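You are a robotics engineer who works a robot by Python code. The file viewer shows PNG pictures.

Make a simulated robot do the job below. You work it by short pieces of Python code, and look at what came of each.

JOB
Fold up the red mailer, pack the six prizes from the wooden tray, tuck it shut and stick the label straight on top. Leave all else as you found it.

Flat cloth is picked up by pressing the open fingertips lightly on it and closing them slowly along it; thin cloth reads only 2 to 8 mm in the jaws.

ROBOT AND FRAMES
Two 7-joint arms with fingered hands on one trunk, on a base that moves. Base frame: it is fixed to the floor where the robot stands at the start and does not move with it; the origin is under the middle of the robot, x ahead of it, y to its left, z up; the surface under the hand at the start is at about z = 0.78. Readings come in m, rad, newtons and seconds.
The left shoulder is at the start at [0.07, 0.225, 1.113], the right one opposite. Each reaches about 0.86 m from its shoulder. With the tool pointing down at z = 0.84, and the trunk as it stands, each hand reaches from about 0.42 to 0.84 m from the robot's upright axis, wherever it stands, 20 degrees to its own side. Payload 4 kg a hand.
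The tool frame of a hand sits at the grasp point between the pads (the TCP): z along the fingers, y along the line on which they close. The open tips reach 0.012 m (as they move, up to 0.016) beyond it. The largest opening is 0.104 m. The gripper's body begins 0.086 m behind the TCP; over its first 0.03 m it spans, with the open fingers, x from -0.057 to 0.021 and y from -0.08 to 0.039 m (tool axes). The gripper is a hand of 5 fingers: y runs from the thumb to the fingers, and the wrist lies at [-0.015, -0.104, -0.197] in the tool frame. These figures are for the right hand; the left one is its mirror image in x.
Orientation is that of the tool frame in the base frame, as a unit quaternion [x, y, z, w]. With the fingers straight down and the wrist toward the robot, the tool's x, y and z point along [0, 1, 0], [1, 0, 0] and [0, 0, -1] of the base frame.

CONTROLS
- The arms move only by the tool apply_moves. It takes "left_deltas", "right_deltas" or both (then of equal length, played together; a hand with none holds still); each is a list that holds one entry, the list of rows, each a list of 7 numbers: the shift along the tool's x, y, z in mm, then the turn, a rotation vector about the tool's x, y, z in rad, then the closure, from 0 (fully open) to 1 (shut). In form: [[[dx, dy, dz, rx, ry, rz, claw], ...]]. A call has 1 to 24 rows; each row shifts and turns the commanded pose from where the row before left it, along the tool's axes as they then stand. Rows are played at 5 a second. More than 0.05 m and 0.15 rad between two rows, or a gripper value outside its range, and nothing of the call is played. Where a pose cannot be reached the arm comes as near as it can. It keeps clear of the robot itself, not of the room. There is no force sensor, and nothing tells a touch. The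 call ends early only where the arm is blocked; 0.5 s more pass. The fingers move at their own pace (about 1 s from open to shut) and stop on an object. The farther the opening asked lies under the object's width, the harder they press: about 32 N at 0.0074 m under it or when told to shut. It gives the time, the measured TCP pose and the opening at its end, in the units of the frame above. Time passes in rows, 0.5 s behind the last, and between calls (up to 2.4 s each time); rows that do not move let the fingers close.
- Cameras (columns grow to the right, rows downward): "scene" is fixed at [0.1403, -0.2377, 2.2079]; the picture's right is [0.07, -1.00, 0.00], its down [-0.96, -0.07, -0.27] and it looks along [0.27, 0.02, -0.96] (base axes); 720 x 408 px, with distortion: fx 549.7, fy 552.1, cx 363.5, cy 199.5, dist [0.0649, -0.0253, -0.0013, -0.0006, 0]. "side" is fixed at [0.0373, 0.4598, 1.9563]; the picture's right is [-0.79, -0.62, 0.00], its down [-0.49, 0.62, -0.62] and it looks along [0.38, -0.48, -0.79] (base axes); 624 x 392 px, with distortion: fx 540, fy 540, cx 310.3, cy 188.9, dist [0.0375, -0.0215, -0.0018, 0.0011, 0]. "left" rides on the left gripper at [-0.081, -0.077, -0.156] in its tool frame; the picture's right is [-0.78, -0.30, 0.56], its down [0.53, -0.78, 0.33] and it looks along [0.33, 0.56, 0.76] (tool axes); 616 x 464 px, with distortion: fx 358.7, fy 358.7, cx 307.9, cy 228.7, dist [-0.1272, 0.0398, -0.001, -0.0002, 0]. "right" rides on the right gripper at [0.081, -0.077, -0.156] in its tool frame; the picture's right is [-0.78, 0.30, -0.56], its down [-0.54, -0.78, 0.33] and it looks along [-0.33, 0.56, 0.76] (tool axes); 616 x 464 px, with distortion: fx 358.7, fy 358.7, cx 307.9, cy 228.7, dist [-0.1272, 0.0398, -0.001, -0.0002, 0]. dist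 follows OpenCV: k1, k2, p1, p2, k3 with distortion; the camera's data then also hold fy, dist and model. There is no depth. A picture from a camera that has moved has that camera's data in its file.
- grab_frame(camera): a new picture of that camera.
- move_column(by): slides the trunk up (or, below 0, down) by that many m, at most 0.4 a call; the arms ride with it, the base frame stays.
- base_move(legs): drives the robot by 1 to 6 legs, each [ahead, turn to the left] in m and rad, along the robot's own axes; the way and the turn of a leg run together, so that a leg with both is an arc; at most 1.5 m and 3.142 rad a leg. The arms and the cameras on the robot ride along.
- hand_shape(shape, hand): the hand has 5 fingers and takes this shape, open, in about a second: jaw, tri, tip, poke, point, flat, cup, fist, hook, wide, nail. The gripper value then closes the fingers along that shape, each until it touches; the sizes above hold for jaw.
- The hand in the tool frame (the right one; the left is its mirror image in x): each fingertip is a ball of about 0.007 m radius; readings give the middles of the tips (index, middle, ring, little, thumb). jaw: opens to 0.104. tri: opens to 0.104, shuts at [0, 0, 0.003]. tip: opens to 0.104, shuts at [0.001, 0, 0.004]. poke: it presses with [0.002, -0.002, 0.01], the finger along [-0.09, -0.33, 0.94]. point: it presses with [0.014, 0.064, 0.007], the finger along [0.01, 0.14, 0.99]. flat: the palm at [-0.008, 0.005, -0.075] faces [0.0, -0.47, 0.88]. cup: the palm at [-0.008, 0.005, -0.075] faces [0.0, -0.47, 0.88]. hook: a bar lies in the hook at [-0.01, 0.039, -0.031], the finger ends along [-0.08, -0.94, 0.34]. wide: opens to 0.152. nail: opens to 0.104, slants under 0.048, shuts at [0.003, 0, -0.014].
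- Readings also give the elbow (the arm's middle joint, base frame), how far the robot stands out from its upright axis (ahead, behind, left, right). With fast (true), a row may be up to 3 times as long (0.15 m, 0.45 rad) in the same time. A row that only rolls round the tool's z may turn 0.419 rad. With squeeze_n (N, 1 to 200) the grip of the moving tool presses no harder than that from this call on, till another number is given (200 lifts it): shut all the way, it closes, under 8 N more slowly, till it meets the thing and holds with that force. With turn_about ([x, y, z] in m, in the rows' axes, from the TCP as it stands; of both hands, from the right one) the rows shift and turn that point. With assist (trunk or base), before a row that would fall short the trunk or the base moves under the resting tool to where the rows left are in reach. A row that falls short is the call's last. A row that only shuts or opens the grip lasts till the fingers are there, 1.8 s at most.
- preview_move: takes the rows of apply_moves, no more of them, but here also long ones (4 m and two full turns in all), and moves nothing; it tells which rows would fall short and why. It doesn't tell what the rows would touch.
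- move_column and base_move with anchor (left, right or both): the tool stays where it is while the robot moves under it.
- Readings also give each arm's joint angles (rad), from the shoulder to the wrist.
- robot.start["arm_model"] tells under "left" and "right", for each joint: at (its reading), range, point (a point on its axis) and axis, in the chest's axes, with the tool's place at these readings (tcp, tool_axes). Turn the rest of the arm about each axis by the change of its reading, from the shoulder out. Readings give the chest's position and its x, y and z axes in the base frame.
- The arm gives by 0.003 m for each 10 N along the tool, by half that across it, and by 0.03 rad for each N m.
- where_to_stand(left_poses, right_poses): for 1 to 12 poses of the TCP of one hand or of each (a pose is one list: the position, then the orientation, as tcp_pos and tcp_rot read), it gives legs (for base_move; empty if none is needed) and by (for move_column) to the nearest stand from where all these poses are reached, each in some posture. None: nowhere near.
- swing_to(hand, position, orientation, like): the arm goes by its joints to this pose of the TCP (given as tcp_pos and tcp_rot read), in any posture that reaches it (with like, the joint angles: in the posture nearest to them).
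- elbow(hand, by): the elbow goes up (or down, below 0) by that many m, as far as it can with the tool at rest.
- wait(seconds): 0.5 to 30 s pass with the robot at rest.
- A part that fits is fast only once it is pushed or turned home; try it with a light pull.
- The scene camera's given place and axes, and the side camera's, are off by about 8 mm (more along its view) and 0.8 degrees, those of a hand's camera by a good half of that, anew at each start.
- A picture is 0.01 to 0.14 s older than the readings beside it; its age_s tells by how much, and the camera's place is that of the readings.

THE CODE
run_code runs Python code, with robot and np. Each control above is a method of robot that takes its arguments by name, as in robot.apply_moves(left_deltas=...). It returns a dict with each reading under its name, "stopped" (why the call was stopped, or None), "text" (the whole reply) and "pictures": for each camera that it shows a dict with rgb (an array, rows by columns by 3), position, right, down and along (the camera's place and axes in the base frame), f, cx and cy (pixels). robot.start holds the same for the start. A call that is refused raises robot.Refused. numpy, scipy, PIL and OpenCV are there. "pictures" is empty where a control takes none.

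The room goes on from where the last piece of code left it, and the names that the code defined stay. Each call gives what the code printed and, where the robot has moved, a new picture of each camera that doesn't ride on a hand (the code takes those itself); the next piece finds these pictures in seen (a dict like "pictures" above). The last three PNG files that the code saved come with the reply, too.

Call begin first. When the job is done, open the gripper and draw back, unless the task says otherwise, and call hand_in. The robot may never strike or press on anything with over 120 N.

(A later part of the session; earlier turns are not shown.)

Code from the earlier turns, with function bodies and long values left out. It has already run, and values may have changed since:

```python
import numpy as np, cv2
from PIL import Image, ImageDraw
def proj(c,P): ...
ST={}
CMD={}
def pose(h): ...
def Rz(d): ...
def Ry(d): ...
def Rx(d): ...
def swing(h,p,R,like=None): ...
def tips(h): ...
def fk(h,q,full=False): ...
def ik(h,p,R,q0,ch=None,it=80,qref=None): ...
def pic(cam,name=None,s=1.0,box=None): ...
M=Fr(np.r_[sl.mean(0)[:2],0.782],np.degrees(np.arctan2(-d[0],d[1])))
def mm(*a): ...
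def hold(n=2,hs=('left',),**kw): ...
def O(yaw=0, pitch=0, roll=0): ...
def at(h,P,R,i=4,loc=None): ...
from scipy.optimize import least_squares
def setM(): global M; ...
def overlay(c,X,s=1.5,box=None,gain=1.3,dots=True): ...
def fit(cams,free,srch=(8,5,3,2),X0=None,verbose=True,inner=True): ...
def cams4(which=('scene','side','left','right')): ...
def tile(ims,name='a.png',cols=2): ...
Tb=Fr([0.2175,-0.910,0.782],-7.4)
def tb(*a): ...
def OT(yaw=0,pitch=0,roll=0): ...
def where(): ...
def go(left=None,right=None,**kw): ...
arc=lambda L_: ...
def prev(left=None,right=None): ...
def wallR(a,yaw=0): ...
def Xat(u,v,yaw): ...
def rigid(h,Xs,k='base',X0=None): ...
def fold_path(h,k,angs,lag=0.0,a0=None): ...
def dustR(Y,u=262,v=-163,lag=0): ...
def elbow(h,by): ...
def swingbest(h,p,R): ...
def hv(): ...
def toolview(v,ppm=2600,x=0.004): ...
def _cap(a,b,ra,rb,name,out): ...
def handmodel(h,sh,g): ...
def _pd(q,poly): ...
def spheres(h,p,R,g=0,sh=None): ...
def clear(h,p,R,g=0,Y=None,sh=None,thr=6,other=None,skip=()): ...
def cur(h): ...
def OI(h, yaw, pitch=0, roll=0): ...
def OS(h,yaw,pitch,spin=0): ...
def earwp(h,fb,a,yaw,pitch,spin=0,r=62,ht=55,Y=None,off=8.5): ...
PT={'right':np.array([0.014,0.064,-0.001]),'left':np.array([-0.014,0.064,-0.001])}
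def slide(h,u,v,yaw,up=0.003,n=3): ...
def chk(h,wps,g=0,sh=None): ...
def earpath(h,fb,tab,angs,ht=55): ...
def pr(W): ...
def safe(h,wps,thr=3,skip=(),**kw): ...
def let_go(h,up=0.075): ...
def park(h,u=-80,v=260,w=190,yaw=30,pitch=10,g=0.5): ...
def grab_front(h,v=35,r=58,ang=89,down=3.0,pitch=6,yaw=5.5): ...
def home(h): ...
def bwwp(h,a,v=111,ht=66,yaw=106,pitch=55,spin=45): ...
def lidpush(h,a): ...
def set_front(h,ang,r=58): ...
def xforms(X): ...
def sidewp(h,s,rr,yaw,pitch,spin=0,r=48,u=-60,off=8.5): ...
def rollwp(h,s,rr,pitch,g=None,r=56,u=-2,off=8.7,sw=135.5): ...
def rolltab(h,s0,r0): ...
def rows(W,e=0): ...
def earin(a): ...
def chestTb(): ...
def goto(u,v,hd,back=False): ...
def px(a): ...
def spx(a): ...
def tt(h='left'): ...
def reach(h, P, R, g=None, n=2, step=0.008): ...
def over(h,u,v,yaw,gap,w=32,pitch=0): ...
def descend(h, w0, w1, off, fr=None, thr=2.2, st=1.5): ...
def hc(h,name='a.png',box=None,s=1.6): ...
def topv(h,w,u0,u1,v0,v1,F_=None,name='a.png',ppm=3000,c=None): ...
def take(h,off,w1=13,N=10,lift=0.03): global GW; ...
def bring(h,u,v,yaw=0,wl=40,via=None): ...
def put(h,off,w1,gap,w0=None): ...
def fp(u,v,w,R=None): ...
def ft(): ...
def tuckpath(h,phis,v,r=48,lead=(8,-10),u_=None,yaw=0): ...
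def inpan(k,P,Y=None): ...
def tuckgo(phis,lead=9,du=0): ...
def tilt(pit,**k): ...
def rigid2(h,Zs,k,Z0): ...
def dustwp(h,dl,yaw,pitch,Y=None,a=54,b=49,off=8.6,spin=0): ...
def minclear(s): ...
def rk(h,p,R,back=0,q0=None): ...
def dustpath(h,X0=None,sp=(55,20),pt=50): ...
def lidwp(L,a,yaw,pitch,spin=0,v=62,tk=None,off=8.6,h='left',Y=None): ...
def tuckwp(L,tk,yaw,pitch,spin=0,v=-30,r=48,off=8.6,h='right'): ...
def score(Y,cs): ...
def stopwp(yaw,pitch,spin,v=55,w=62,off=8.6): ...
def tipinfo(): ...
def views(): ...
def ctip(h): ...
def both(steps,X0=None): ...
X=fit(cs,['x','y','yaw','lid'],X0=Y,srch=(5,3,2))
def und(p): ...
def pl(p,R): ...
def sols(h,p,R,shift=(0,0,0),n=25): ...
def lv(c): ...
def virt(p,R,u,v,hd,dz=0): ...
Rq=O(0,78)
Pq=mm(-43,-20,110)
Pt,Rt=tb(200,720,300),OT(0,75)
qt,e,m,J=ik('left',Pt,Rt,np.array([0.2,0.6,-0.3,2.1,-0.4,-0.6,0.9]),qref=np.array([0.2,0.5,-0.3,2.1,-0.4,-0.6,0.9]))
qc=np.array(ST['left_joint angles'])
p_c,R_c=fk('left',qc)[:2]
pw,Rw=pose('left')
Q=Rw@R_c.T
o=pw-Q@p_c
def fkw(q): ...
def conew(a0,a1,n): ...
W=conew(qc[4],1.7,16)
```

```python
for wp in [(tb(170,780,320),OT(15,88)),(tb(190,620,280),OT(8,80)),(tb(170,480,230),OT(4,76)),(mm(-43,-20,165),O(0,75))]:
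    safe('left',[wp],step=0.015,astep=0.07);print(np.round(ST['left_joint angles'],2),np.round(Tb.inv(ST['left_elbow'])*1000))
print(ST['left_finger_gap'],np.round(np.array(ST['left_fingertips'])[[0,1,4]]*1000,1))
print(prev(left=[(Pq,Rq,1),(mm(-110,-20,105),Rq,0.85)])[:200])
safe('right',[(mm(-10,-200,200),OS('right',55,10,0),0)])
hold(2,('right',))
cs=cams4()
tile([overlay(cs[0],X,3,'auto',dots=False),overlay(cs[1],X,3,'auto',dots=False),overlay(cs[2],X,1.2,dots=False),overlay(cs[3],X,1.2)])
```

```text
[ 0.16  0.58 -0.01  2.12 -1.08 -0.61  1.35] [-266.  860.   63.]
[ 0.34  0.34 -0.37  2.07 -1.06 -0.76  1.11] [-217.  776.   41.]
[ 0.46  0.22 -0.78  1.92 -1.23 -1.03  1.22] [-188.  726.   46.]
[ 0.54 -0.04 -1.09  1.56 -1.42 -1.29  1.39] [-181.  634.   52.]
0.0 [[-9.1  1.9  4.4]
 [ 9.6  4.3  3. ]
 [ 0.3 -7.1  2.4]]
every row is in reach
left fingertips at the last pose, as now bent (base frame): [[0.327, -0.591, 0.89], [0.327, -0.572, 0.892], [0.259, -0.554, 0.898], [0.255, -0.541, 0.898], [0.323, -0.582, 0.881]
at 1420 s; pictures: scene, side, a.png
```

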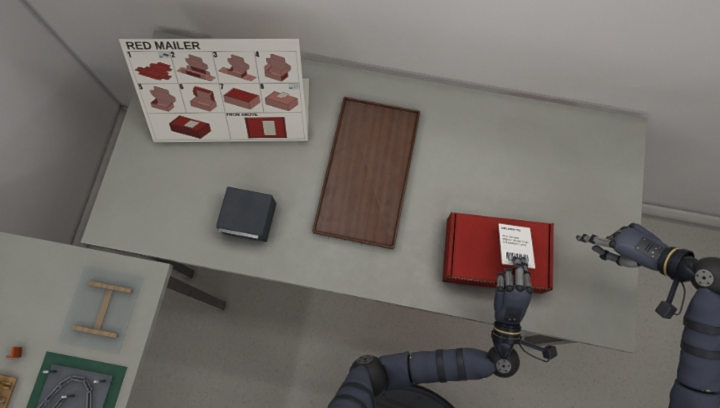

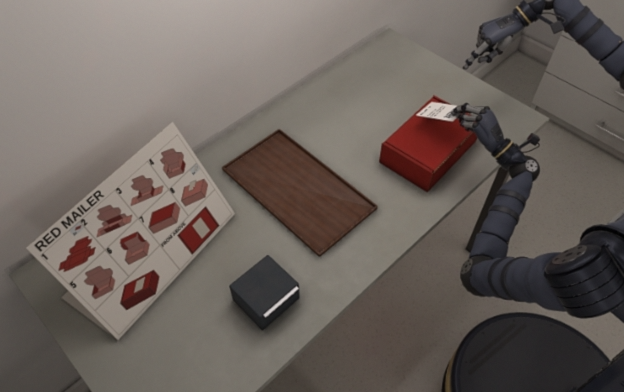

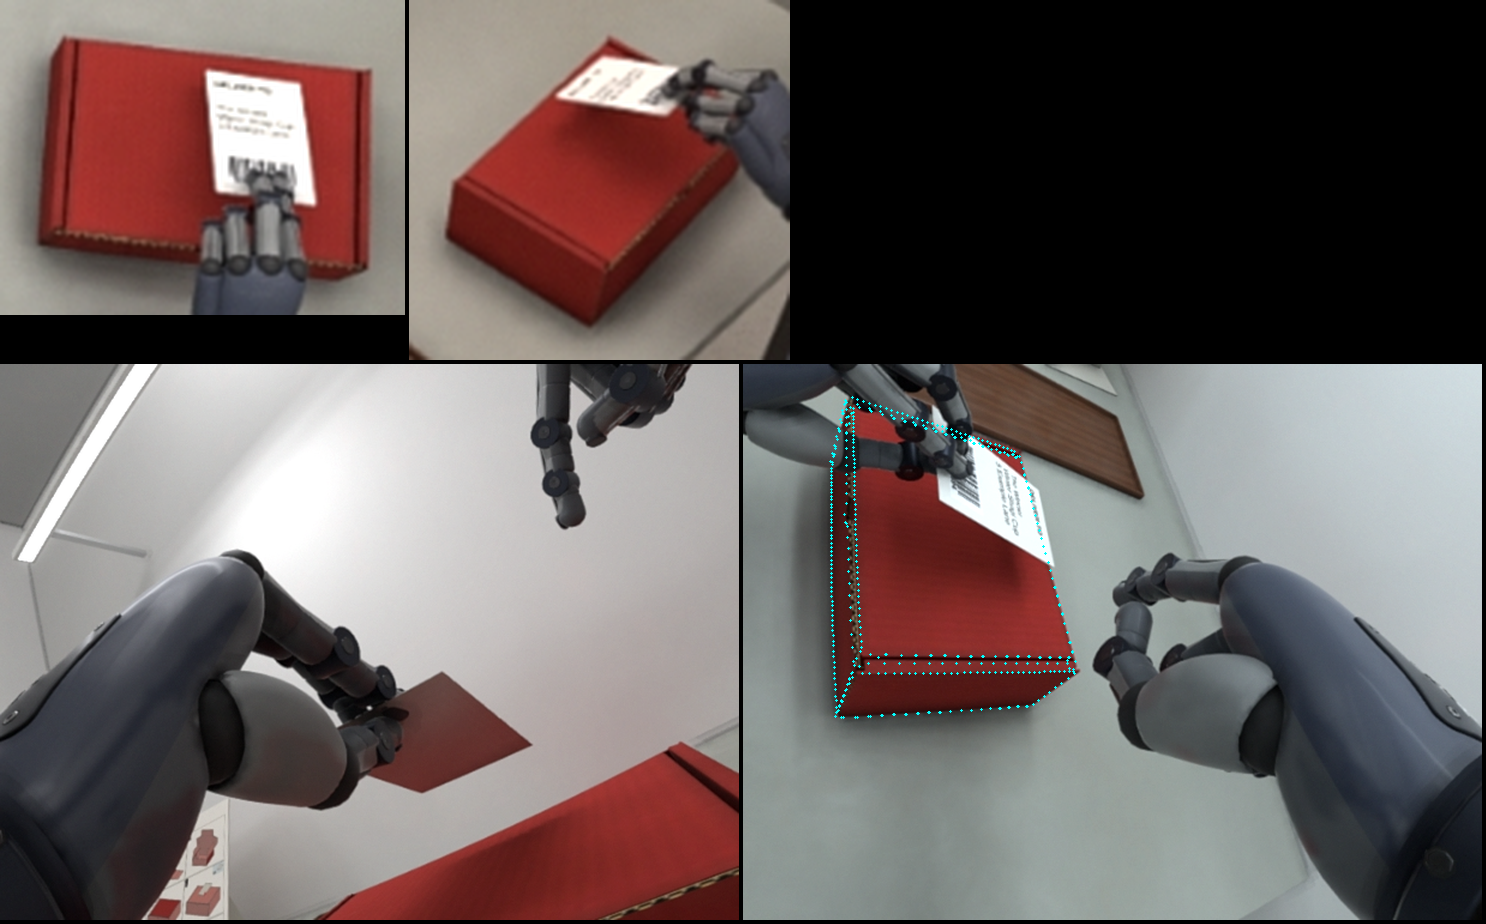

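```python
from scipy.spatial.transform import Rotation as Ro
LW,LH=76.0,113.2
LC=np.array([(-LH/2,LW/2),(-LH/2,-LW/2),(LH/2,-LW/2),(LH/2,LW/2)])  # NL NR FR FL
def lab_pts(z,Q):  # z: u,v,w (mm, mailer frame), yaw, tilt (far end down), roll (deg)
    R=Rz(z[3])@Ry(z[4])@Rx(z[5]);return M((np.c_[Q,np.zeros(len(Q))]@R.T+z[:3])/1000)
ES=[];ED=[]
for i in range(4):
    a,b=LC[i],LC[(i+1)%4];n=int(np.linalg.norm(b-a)/3)
    for t in np.linspace(0.04,0.96,n): ES.append(a+(b-a)*t);ED.append((b-a)/np.linalg.norm(b-a))
ES=np.array(ES);ED=np.array(ED)
def labfit(cams,z,srch=(6,3,2),free=range(6),hands=('left','right')):
    z=np.array(z,float);free=list(free)
    SP_=[spheres(h,*pose(h),CMD[h][2]) for h in hands];SC=np.vstack([s[1] for s in SP_]);SR=np.concatenate([s[2] for s in SP_])+0.003
    for S in srch:
        obs=[];P=lab_pts(z,ES);P2=lab_pts(z,ES+ED)
        for c in cams:
            im=cv2.GaussianBlur(c['rgb'][...,1].astype(np.float32),(0,0),0.6);uv=proj(c,P);d=proj(c,P2)-uv;n=np.c_[-d[:,1],d[:,0]]/(np.linalg.norm(d,axis=1)[:,None]+1e-9)
            D=P-c['position'];L=np.linalg.norm(D,axis=1);D/=L[:,None];V=SC-c['position'];t=D@V.T;dist=np.sqrt(np.maximum((V**2).sum(1)[None]-t**2,0))
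            own=np.linalg.norm(V,axis=1)<0.06
            v=~((dist<SR[None])&(t<L[:,None]+0.004)&(t>0)&~own[None]).any(1)&(uv[:,0]>3)&(uv[:,1]>3)&(uv[:,0]<im.shape[1]-4)&(uv[:,1]<im.shape[0]-4)
            S_=S*(0.5 if c['f']>500 else 1.5)+0.5;ts=np.arange(-np.ceil(S_)-1,np.ceil(S_)+1.01,0.25)
            pr=cv2.remap(im,(uv[:,None,0]+n[:,None,0]*ts).astype(np.float32),(uv[:,None,1]+n[:,None,1]*ts).astype(np.float32),cv2.INTER_LINEAR)
            pr=(pr/255)**(1.0);g=np.abs(pr[:,6:]-pr[:,:-6]);tt_=ts[3:-3];j=g.argmax(1);best=g.max(1)
            w=np.where(g>best[:,None]*0.7,g,0)*(np.abs(tt_[None]-tt_[j][:,None])<1.5);off=(w*tt_).sum(1)/(w.sum(1)+1e-9)
            v&=(best>0.05)&(j>0)&(j<len(tt_)-1);obs.append((c,v,(uv+n*off[:,None])[v],n[v]))
        def res(x):
            zz=z.copy();zz[free]=x;P=lab_pts(zz,ES);return np.concatenate([((proj(c,P[v])-q)*n).sum(1) for c,v,q,n in obs if v.any()])
        s=least_squares(res,z[free],loss='cauchy',f_scale=max(0.7,S/3));z[free]=s.x
    print('label',np.round(z,1),[int(o[1].sum()) for o in obs],'med %.2f'%np.median(np.abs(s.fun)),'corners',np.round(M.inv(lab_pts(z,LC))*1000,1).tolist());return z
def labshow(cams,z,s=(4,4,1.8,1.8),half=(60,60,170,170)):
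    ims=[]
    for c,k,hf in zip(cams,s,half):
        uv=proj(c,lab_pts(z,ES[::2]));cx,cy=proj(c,lab_pts(z,np.zeros((1,2))))[0].astype(int);b=(cx-hf,cy-hf,cx+hf,cy+hf)
        o=np.array(Image.fromarray(c['rgb']).crop(b).resize((int(2*hf*k),int(2*hf*k)),Image.LANCZOS))
        for q in uv: cv2.circle(o,(int((q[0]+.5-b[0])*k),int((q[1]+.5-b[1])*k)),1,(0,200,0),-1)
        ims.append(o)
    tile(ims)
X=fit([cs[0],cs[1],cs[3]],['x','y','yaw','z'],srch=(4,2),inner=False);setM();where()
obsL=[(cs[2],[(1,(368.3,256.7)),(2,(443.3,317.5)),(3,(351,356.7))]),(cs[3],[(1,((938-743)/1.2,(499-364)/1.2)),(2,((1054-743)/1.2,(567-364)/1.2)),(3,((1040-743)/1.2,(490-364)/1.2))])]
s=least_squares(lambda z:np.concatenate([proj(c,lab_pts(z,LC[[i]]))[0]-q for c,L in obsL for i,q in L]),[0,-20,150,0,20,0]);print(np.round(s.x,1),np.round(s.fun,1))
zl=labfit(cs,s.x);labshow(cs,zl)
```

```text
fit n [166, 83, 73] med 0.34 x=432.5(0.3) y=-568.0(0.3) yaw=-3.0(0.1) z=-1.4(0.6)
mailer in table frame [169.2 366.8] 4.4 {'fw': 89, 'eFL': 90, 'eFR': 90, 'bw': 90, 'lid': 90, 'dR': 90, 'tuck': 90, 'dL': 90, 'eBR': 90, 'eBL': 90, 'sL': 90, 'rL': 180, 'rR': 180, 'sR': 90, 'z': -1}
[  2.1 -20.5 147.2   0.8  22.8   4.9] [ 0.2  0.6  0.1 -0.5  0.5 -0.9  0.9 -0.4 -0.7 -0.1 -1.5 -0.4]
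label [  2.2 -20.6 146.1   1.3  22.4   3.8] [110, 100, 91, 96] med 0.24 corners [[-50.0, 16.2, 170.0], [-50.3, -59.7, 165.4], [54.4, -57.3, 122.3], [54.6, 18.5, 126.9]]
at 1420 s; pictures: a.png
```

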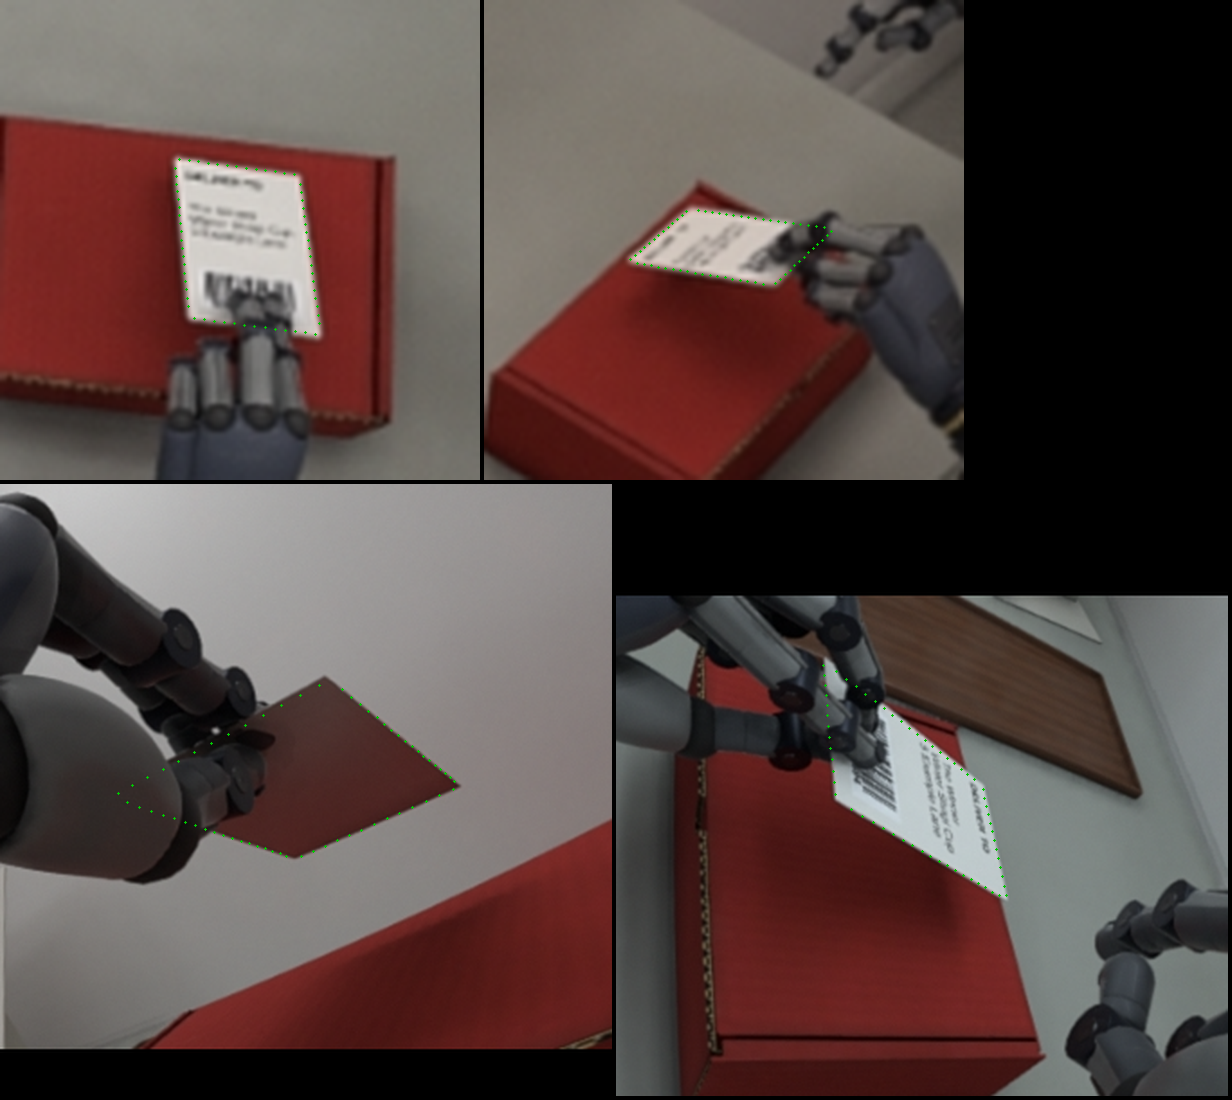

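```python
def zfar(uf,v,wf,tau,yaw=0,roll=0):
    t=np.radians(tau);return np.array([uf-LH/2*np.cos(t),v,wf+LH/2*np.sin(t),yaw,tau,roll])
def labT(z): return M(z[:3]/1000),M.R@Rz(z[3])@Ry(z[4])@Rx(z[5])
def labmove(z0,z1):
    (a,A),(b,B)=labT(z0),labT(z1);D=B@A.T;return b+D@(CMD['left'][0]-a),D@CMD['left'][1]
zt=zfar(56.5,-20,89,16)
p,R=labmove(zl,zt);p2,R2=labmove(zl,zfar(56.5,-20,81,16))
print(np.round(M.inv(p)*1000),clear('left',p,R,1,thr=15),'|',clear('left',p2,R2,1,thr=15),'|',clear('left',p2,R2,0.9,thr=15))
print(prev(left=[(p,R,1),(p2,R2,1),(p2+M.R@[-0.06,0,0],R2,0.9)])[:100])
go(left=[(p+[0,0,0.015],R),(p,R)],step=0.005,astep=0.04,quiet=True)
safe('right',[(mm(10,-150,160),OS('right',60,6,0),0)]);hold(3,('left','right'))
cs=cams4();X=fit([cs[0],cs[1],cs[3]],['x','y','yaw','z'],srch=(3,2),inner=False);setM()
zl=labfit(cs,zt,srch=(8,4,2));labshow(cs,zl)
```

```text
[-44. -19. 118.] thenar/fw:14 thb1/fw:15 thb1/lid:15 thb1/tuck:15 | thb1/fw:7 thb1/lid:7 thb1/tuck:7 thenar/fw:8 thenar/lid:11 thenar/tuck:11 thbT/lid:12 | thb1/lid:3 thb1/tuck:3 thb1/fw:4 thbT/lid:7 thenar/fw:7 thenar/lid:10 thenar/tuck:10
every row is in reach
left fingertips at the last pose, as now bent (base frame): [[0.332, -0.589, 0
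fit n [156, 175, 113] med 0.47 x=431.6(0.2) y=-567.6(0.3) yaw=-3.0(0.1) z=1.6(0.3)
label [  3.2 -18.  106.    0.2  16.2   0.1] [111, 108, 89, 99] med 0.25 corners [[-51.3, 19.7, 121.9], [-51.0, -56.3, 121.7], [57.7, -55.8, 90.1], [57.4, 20.2, 90.3]]
at 1424 s; pictures: scene, side, a.png
```

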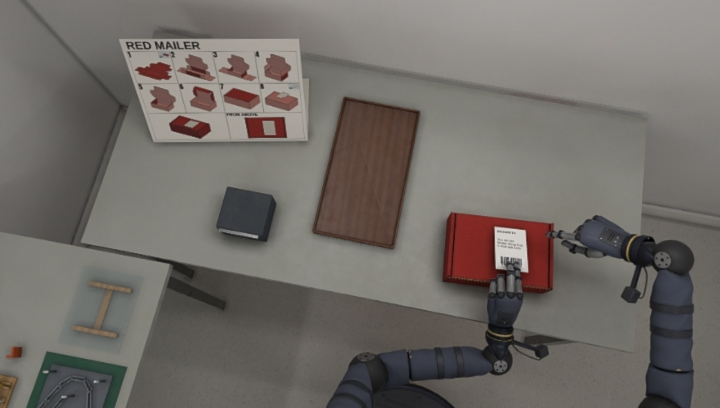

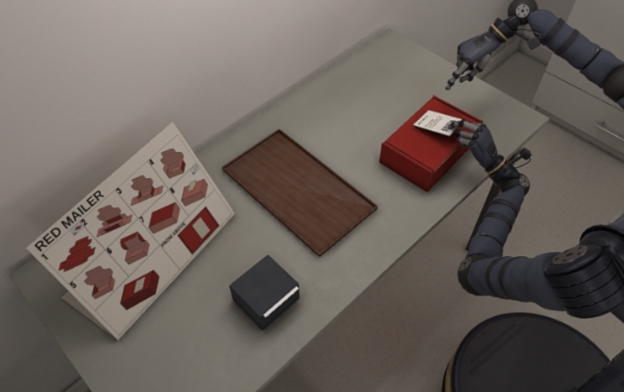

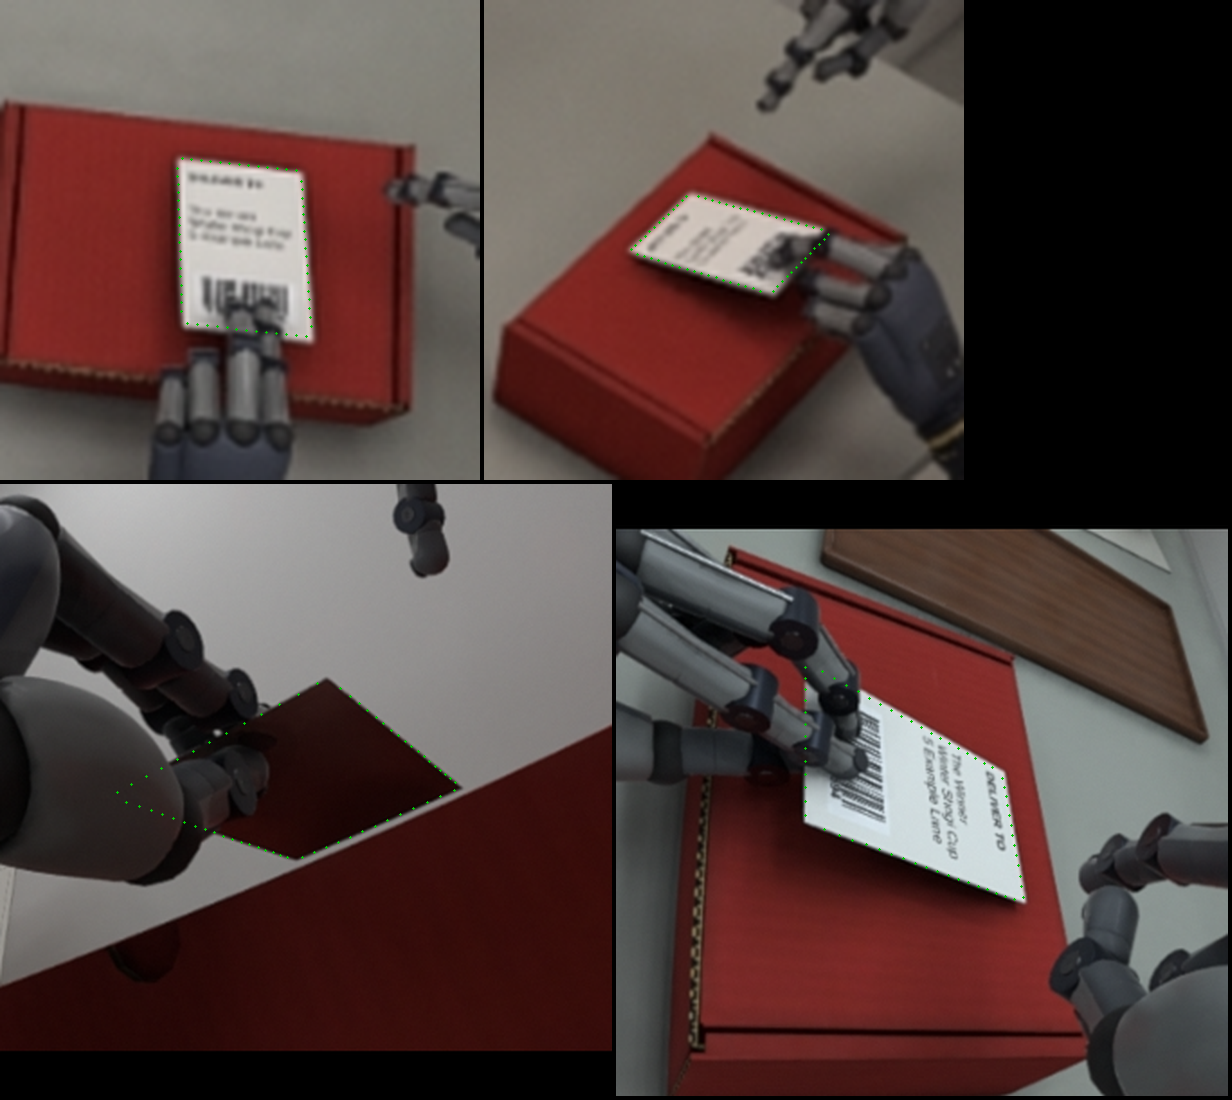

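```python
zt=zfar(56.5,-20,82,16)
p,R=labmove(zl,zt)
go(left=[(p+[0,0,0.006],R),(p+[0,0,0.006],R),(p,R)],step=0.002,astep=0.02,quiet=True);hold(3,('left',))
cs=cams4()
zl=labfit(cs,zt,srch=(5,3,2));labshow(cs,zl);print(np.round(M.inv(tips('left'))[[0,1,4]]*1000,1))
```

```text
label [  3.  -19.9  98.6  -0.3  14.8   0.6] [111, 109, 44, 99] med 0.32 corners [[-51.4, 18.4, 113.4], [-52.0, -57.6, 112.6], [57.5, -58.2, 83.8], [58.1, 17.8, 84.5]]
[[-38.  -28.3 113. ]
 [-39.8  -9.8 114.4]
 [-41.3 -19.5 103.8]]
at 1427 s; pictures: scene, side, a.png
```

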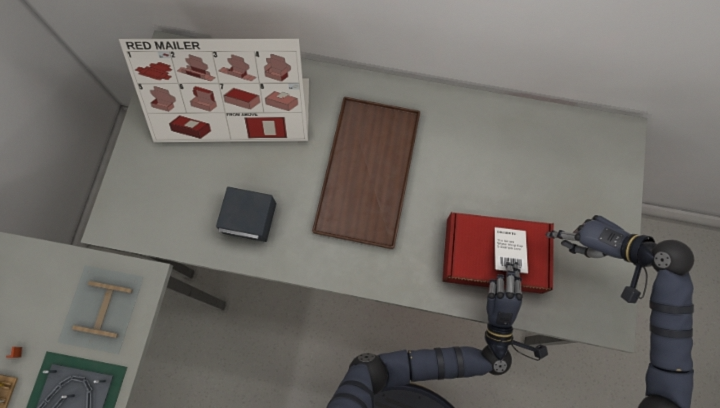

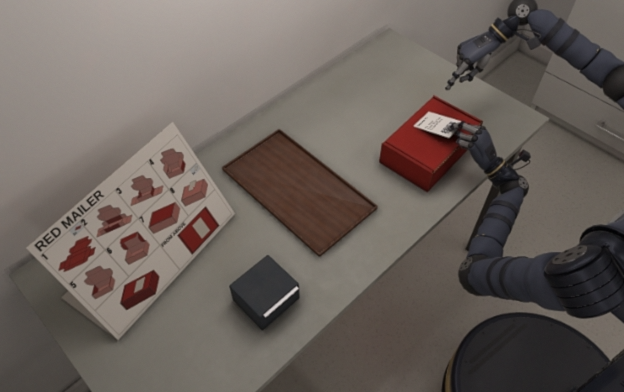

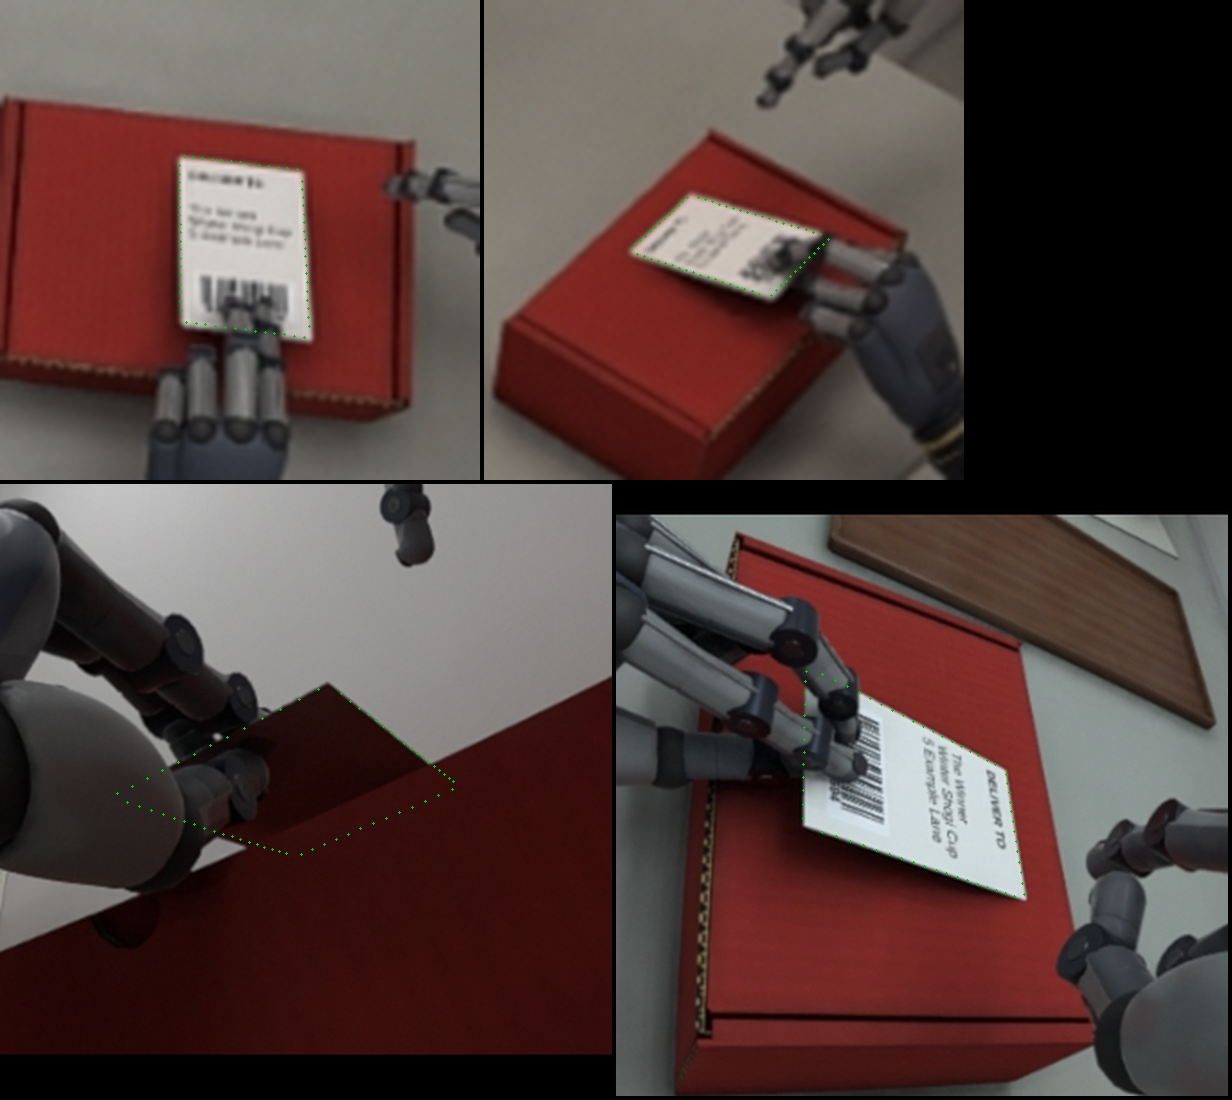

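```python
Rf=OS('right',62,4,0)
def rp(u,v,w): return at('right',mm(u,v,w),Rf,loc=PT['right'])
print(clear('right',rp(50,-21,92),Rf,0,thr=10,other=cur('left')))
safe('right',[(rp(51,-40,130),Rf,0),(rp(51,-21,112),Rf,0)],step=0.012)
offR=reach('right',rp(51,-21,101),Rf,0,step=0.004);print(offR*1000,np.round(M.inv(tips('right')[0])*1000,1))
for w in (97,95,93.5,92,90.5,89):
    go(right=[(rp(51,-21,w)+offR,None)]*3,step=0.002,quiet=True);q=M.inv(tips('right')[0])*1000;print(w,np.round(q,1),round((pose('right')[0][2]-CMD['right'][0][2]+offR[2])*1000,1))
cs=cams4()
zl=labfit(cs,zl,srch=(4,2));labshow(cs,zl)
```

```text
idxT/lid:-1
[1.5685 0.6793 0.8823] [ 49.7 -22.4  99.6]
97 [ 49.8 -22.8  95.7] -0.1
95 [ 51.  -22.4  94.2] 0.4
93.5 [ 50.2 -22.7  93. ] 0.7
92 [ 50.9 -22.   90.7] -0.1
90.5 [ 50.  -22.1  90.1] 0.8
89 [ 51.1 -21.4  88.8] 0.8
label [  2.3 -20.4  97.4  -0.2  14.9   0.8] [84, 89, 40, 70] med 0.32 corners [[-52.1, 17.8, 112.4], [-52.7, -58.2, 111.4], [56.7, -58.6, 82.3], [57.2, 17.4, 83.3]]
at 1437 s; pictures: scene, side, a.png
```

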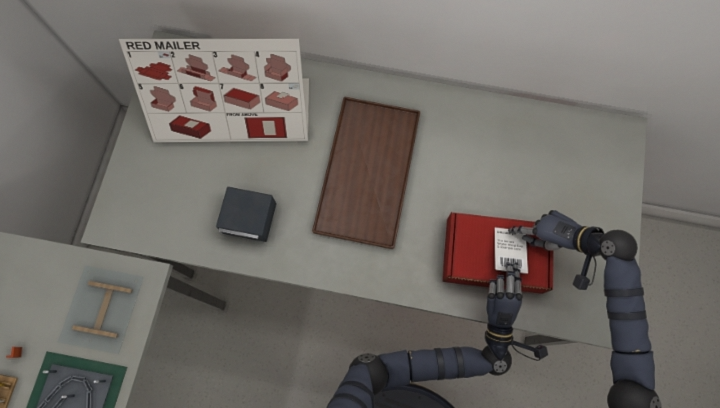

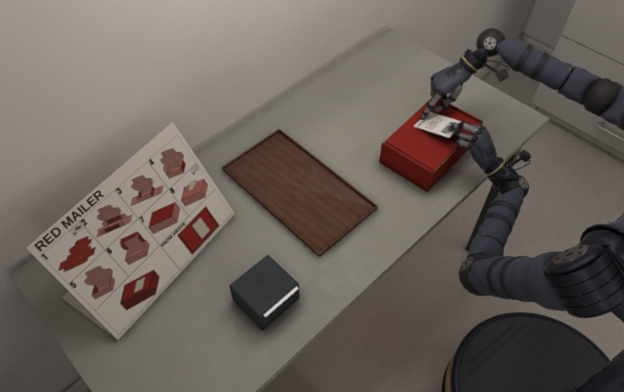

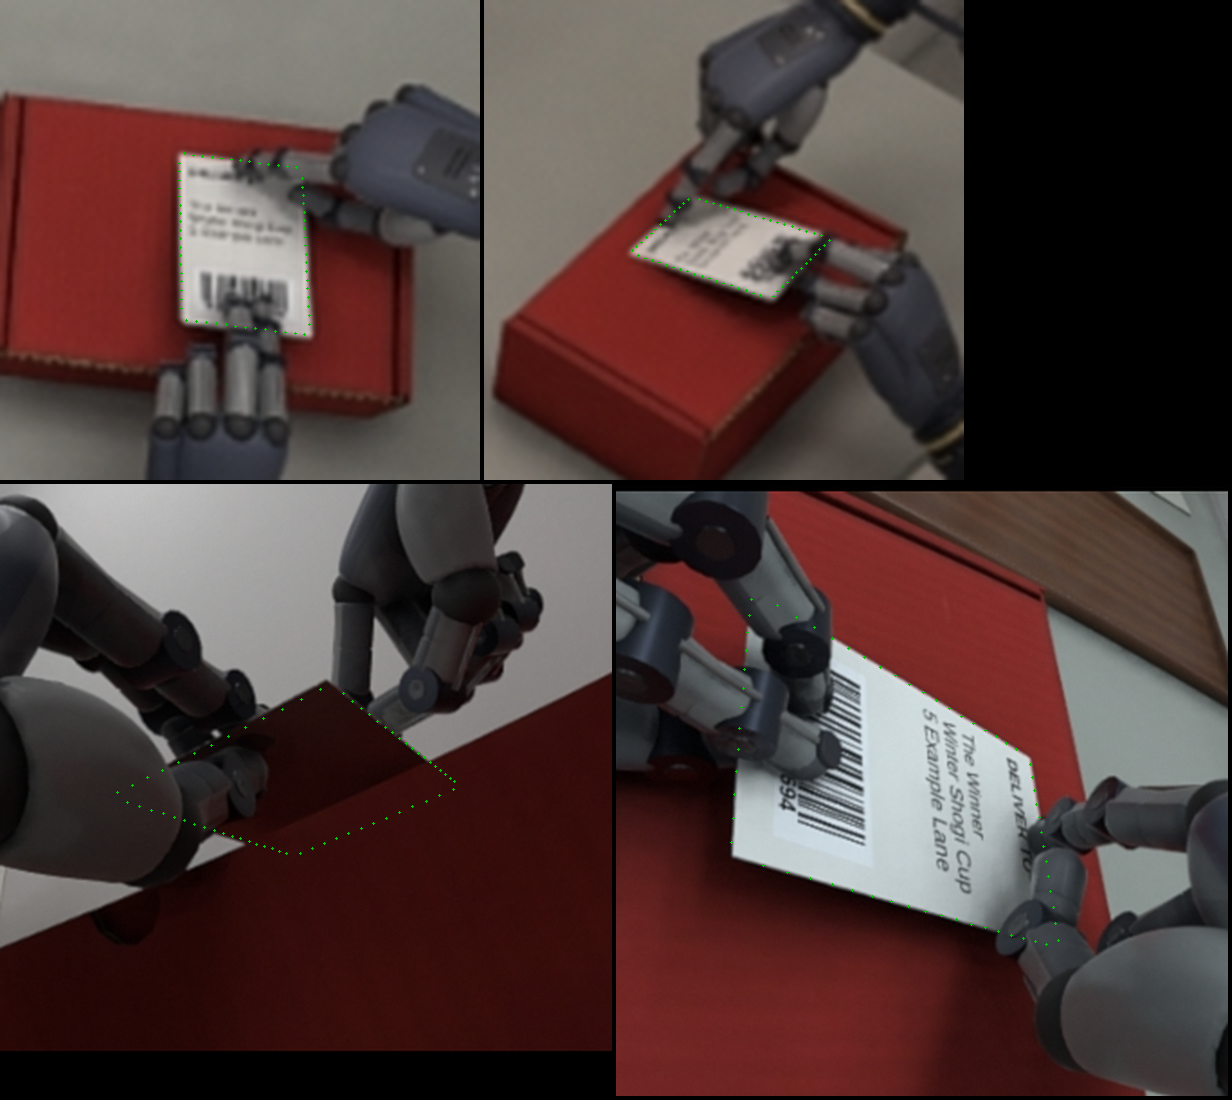

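```python
cL=CMD['left'][0].copy()
go(right=[(rp(51,-21,88)+offR,None)]*2,quiet=True)
go(left=[(cL+[0,0,0.003],None,0.89)]*3,quiet=True);print(ST['left_finger_gap'],np.round(M.inv(tips('left'))[[0,1,4]]*1000,1))
cs=cams4();zl=labfit(cs,zl,srch=(4,2));a=overlay(cs[3],X,1.2,dots=False,gain=1.1)
cL=CMD['left'][0].copy()
go(left=[(cL+M.R@[-0.008,0,0],None),(cL+M.R@[-0.016,0,0],None),(cL+M.R@[-0.03,0,0.001],None),(cL+M.R@[-0.05,0,0.003],None)],right=[(rp(51,-21,w)+offR,None) for w in(87.7,87.2,86.6,86.5)],step=0.002,quiet=True);hold(2,('left',))
cs=cams4();z0=np.array([0,-20,83,0,0,0.]);zl=labfit(cs[:2]+cs[3:],z0,srch=(8,4,2));labshow(cs,zl)
print(np.round(M.inv(tips('right')[0])*1000,1))
```

```text
0.0123 [[-37.1 -27.2 127.3]
 [-39.1  -9.7 124.3]
 [-42.6 -20.   98.9]]
label [  1.3 -20.6  96.1  -0.3  13.7   1.4] [84, 83, 42, 70] med 0.30 corners [[-53.2, 17.7, 110.5], [-54.1, -58.3, 108.6], [55.9, -58.8, 81.8], [56.7, 17.2, 83.6]]
label [ -0.3 -21.4  82.7  -0.7  -0.7   0.5] [98, 108, 97] med 0.36 corners [[-56.4, 17.3, 82.3], [-57.3, -58.7, 81.7], [55.8, -60.1, 83.1], [56.8, 15.9, 83.8]]
[ 50.1 -21.5  87.5]
at 1446 s; pictures: scene, side, a.png
```

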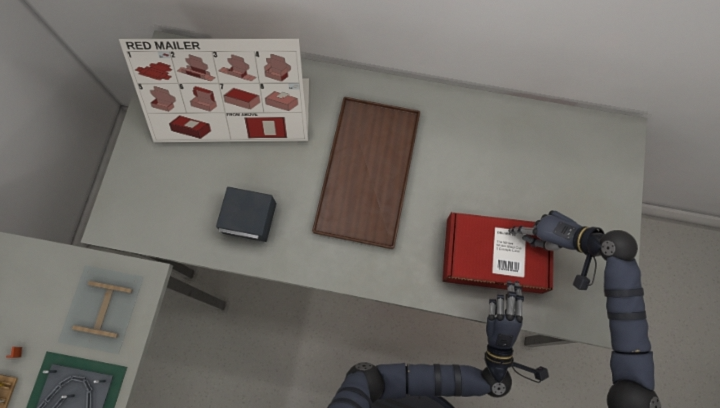

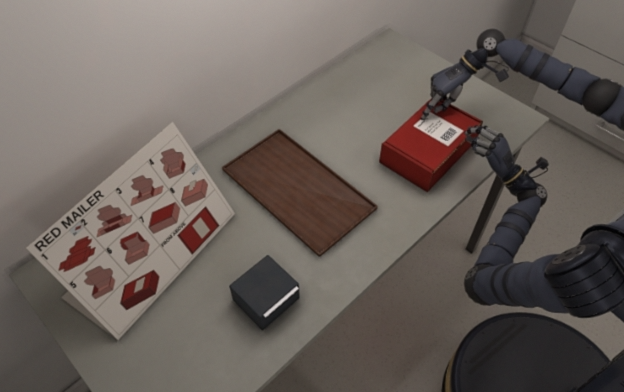

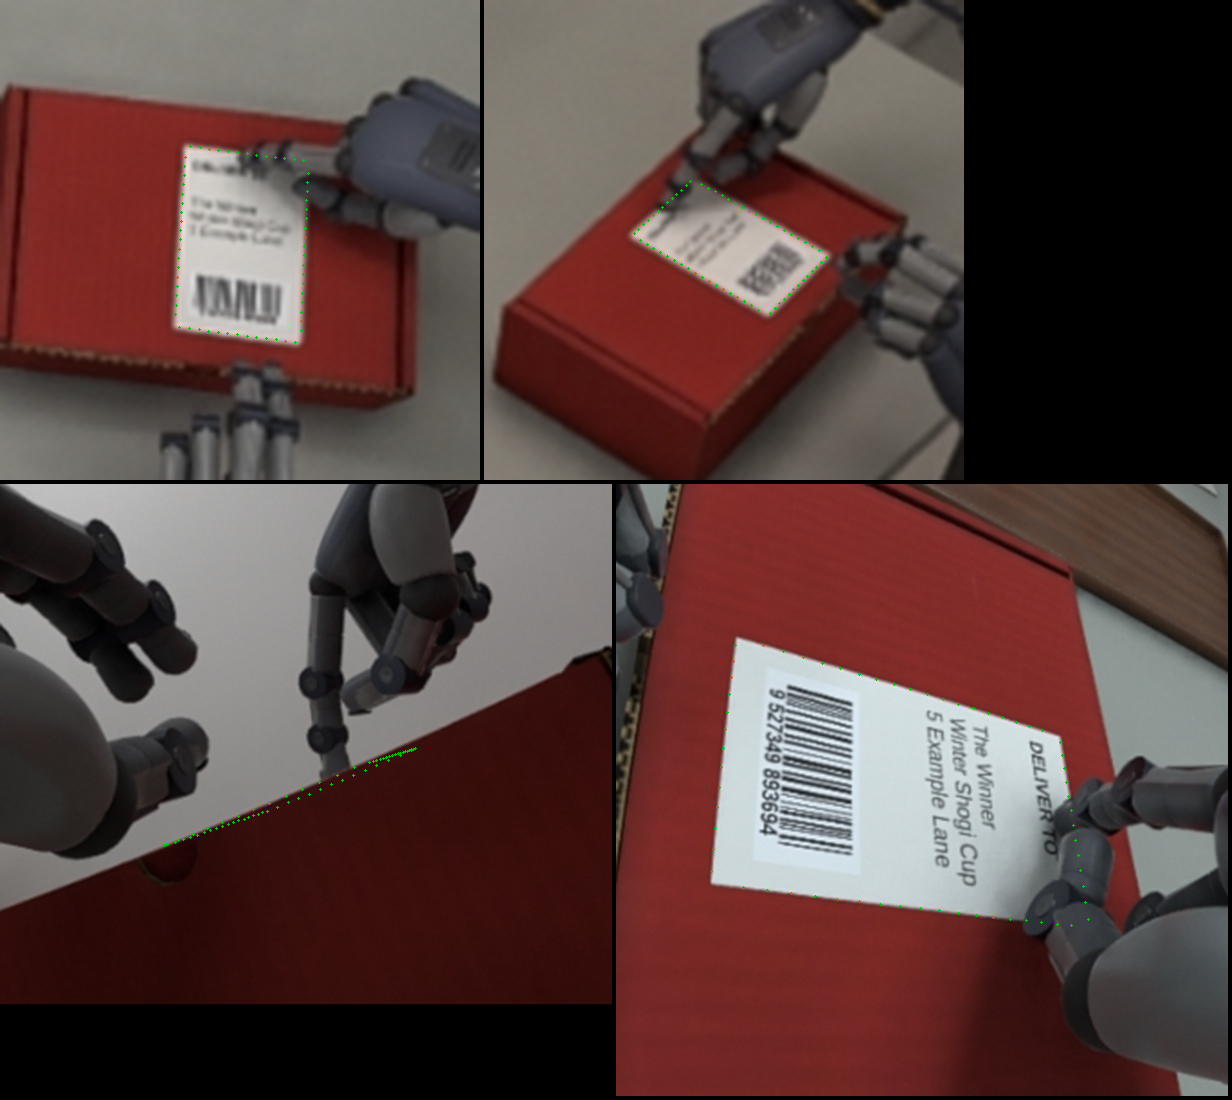

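```python
safe('left',[(CMD['left'][0]+M.R@[-0.015,0.0,0.03],None),(mm(-100,60,200),O(0,60)),(mm(-40,220,220),OI('left',35,35),0.5)],step=0.015)
def dab(u,v,lag=2.3,wmin=80.5):
    go(right=[(CMD['right'][0]*[1,1,0]+[0,0,(rp(u,v,101)+offR)[2]],None),(rp(u,v,101)+offR,None)],step=0.01,quiet=True)
    go(right=[(rp(u,v,94)+offR,None)]*3,step=0.004,quiet=True);l0=pose('right')[0][2]-CMD['right'][0][2]
    for w in np.arange(89,wmin-0.1,-1.2):
        go(right=[(rp(u,v,w)+offR,None)]*2,step=0.003,quiet=True);l=(pose('right')[0][2]-CMD['right'][0][2]-l0)*1000
        if l>lag: break
    hold(4,('right',));print((u,v),'w',round(w,1),'lag',round(l,1),np.round(M.inv(tips('right')[0])*1000,1))
dab(0,-21)
cs=cams4();zl=labfit([cs[0],cs[1],cs[3]],zl,srch=(4,2));labshow(cs,zl)
```

```text
(0, -21) w 87.8 lag 3.1 [  0.1 -21.6  87.7]
label [  0.4 -20.9  83.7  -1.1  -0.8  -0.8] [107, 103, 72] med 0.21 corners [[-55.5, 18.2, 82.4], [-57.0, -57.8, 83.4], [56.2, -60.0, 85.0], [57.7, 16.0, 84.0]]
at 1456 s; pictures: scene, side, a.png
```

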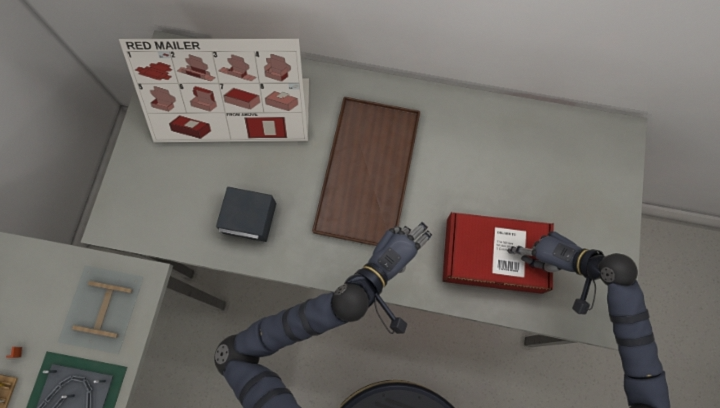

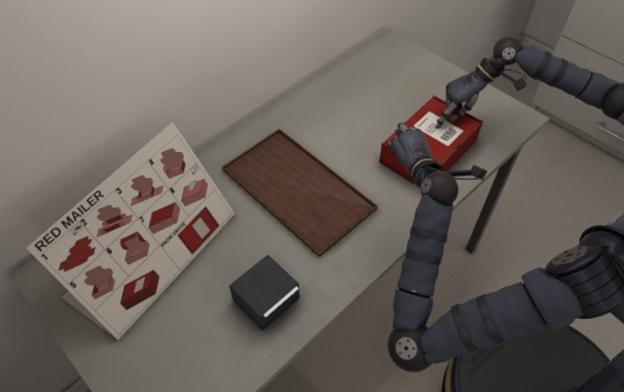

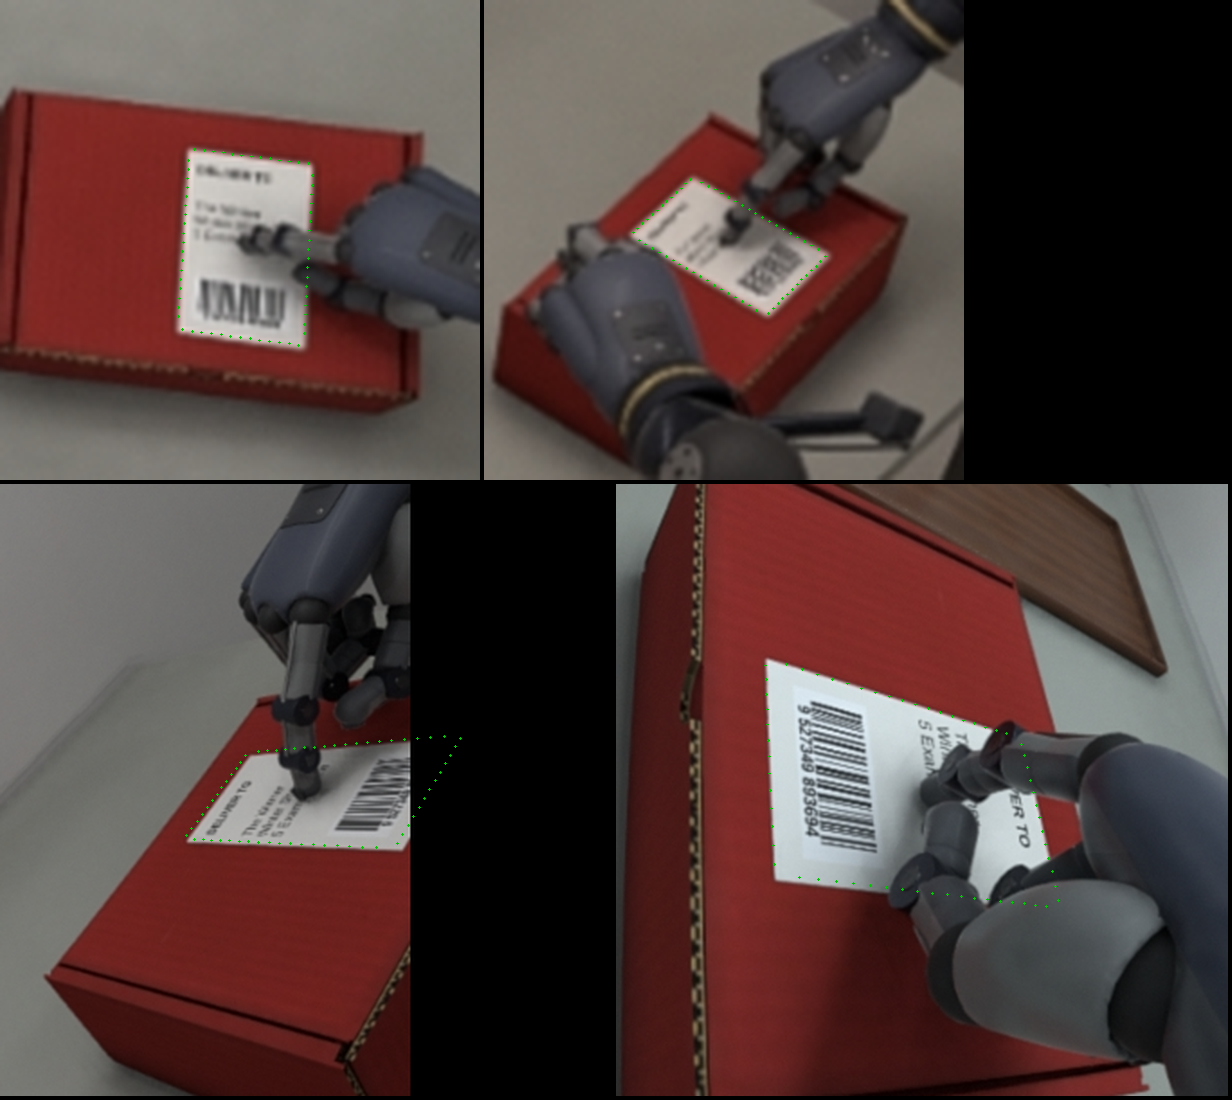

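```python
def dab(u,v,w=83.5):
    p=rp(u,v,100)+offR
    c=CMD['right'][0].copy();c[2]=p[2]
    go(right=[(c,None),(p,None)],step=0.012,quiet=True)
    go(right=[(rp(u,v,92)+offR,None),(rp(u,v,87)+offR,None)]+[(rp(u,v,w)+offR,None)]*5,step=0.003,quiet=True)
    print((u,v),'tool lag',round((pose('right')[0][2]-CMD['right'][0][2]+offR[2])*1000,1),np.round(M.inv(tips('right')[0])*1000,1))
dab(0,-21,83)
a=overlay(pic('left'),X,1.6,(330,100,616,464),dots=False)
for u,v in((40,-21),(42,3),(0,3),(-42,3),(-40,-21),(-42,-45),(0,-45),(42,-45)): dab(u,v,83.5 if u>=0 else 83)
go(right=[(CMD['right'][0]+[0,0,0.05],None)],step=0.01,quiet=True);hold(2,('right',))
cs=cams4();X=fit([cs[0],cs[1],cs[3]],['x','y','yaw','z'],srch=(3,2),inner=False);setM();zl=labfit(cs,zl,srch=(4,2));labshow(cs,zl)
```

```text
(0, -21) tool lag 1.1 [ -0.3 -22.1  84.8]
(40, -21) tool lag 1.7 [ 39.1 -21.4  84.7]
(42, 3) tool lag 2.5 [41.6  3.6 85.4]
(0, 3) tool lag 3.8 [ 1.   3.1 86.7]
(-42, 3) tool lag 1.8 [-42.7   2.2  84.4]
(-40, -21) tool lag 1.3 [-41.6 -22.1  83.7]
(-42, -45) tool lag 0.1 [-41.5 -44.   83.4]
(0, -45) tool lag 2.5 [ -1.9 -44.6  85. ]
(42, -45) tool lag 3.4 [ 42.5 -44.   86.3]
fit n [135, 168, 143] med 0.42 x=432.3(0.1) y=-567.5(0.3) yaw=-3.1(0.1) z=0.3(0.3)
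label [ -0.9 -20.8  79.9  -0.6  -2.    1.1] [118, 110, 91, 122] med 0.41 corners [[-57.1, 17.9, 78.6], [-57.9, -58.1, 77.2], [55.2, -59.4, 81.1], [56.0, 16.6, 82.6]]
at 1494 s; pictures: scene, side, a.png
```

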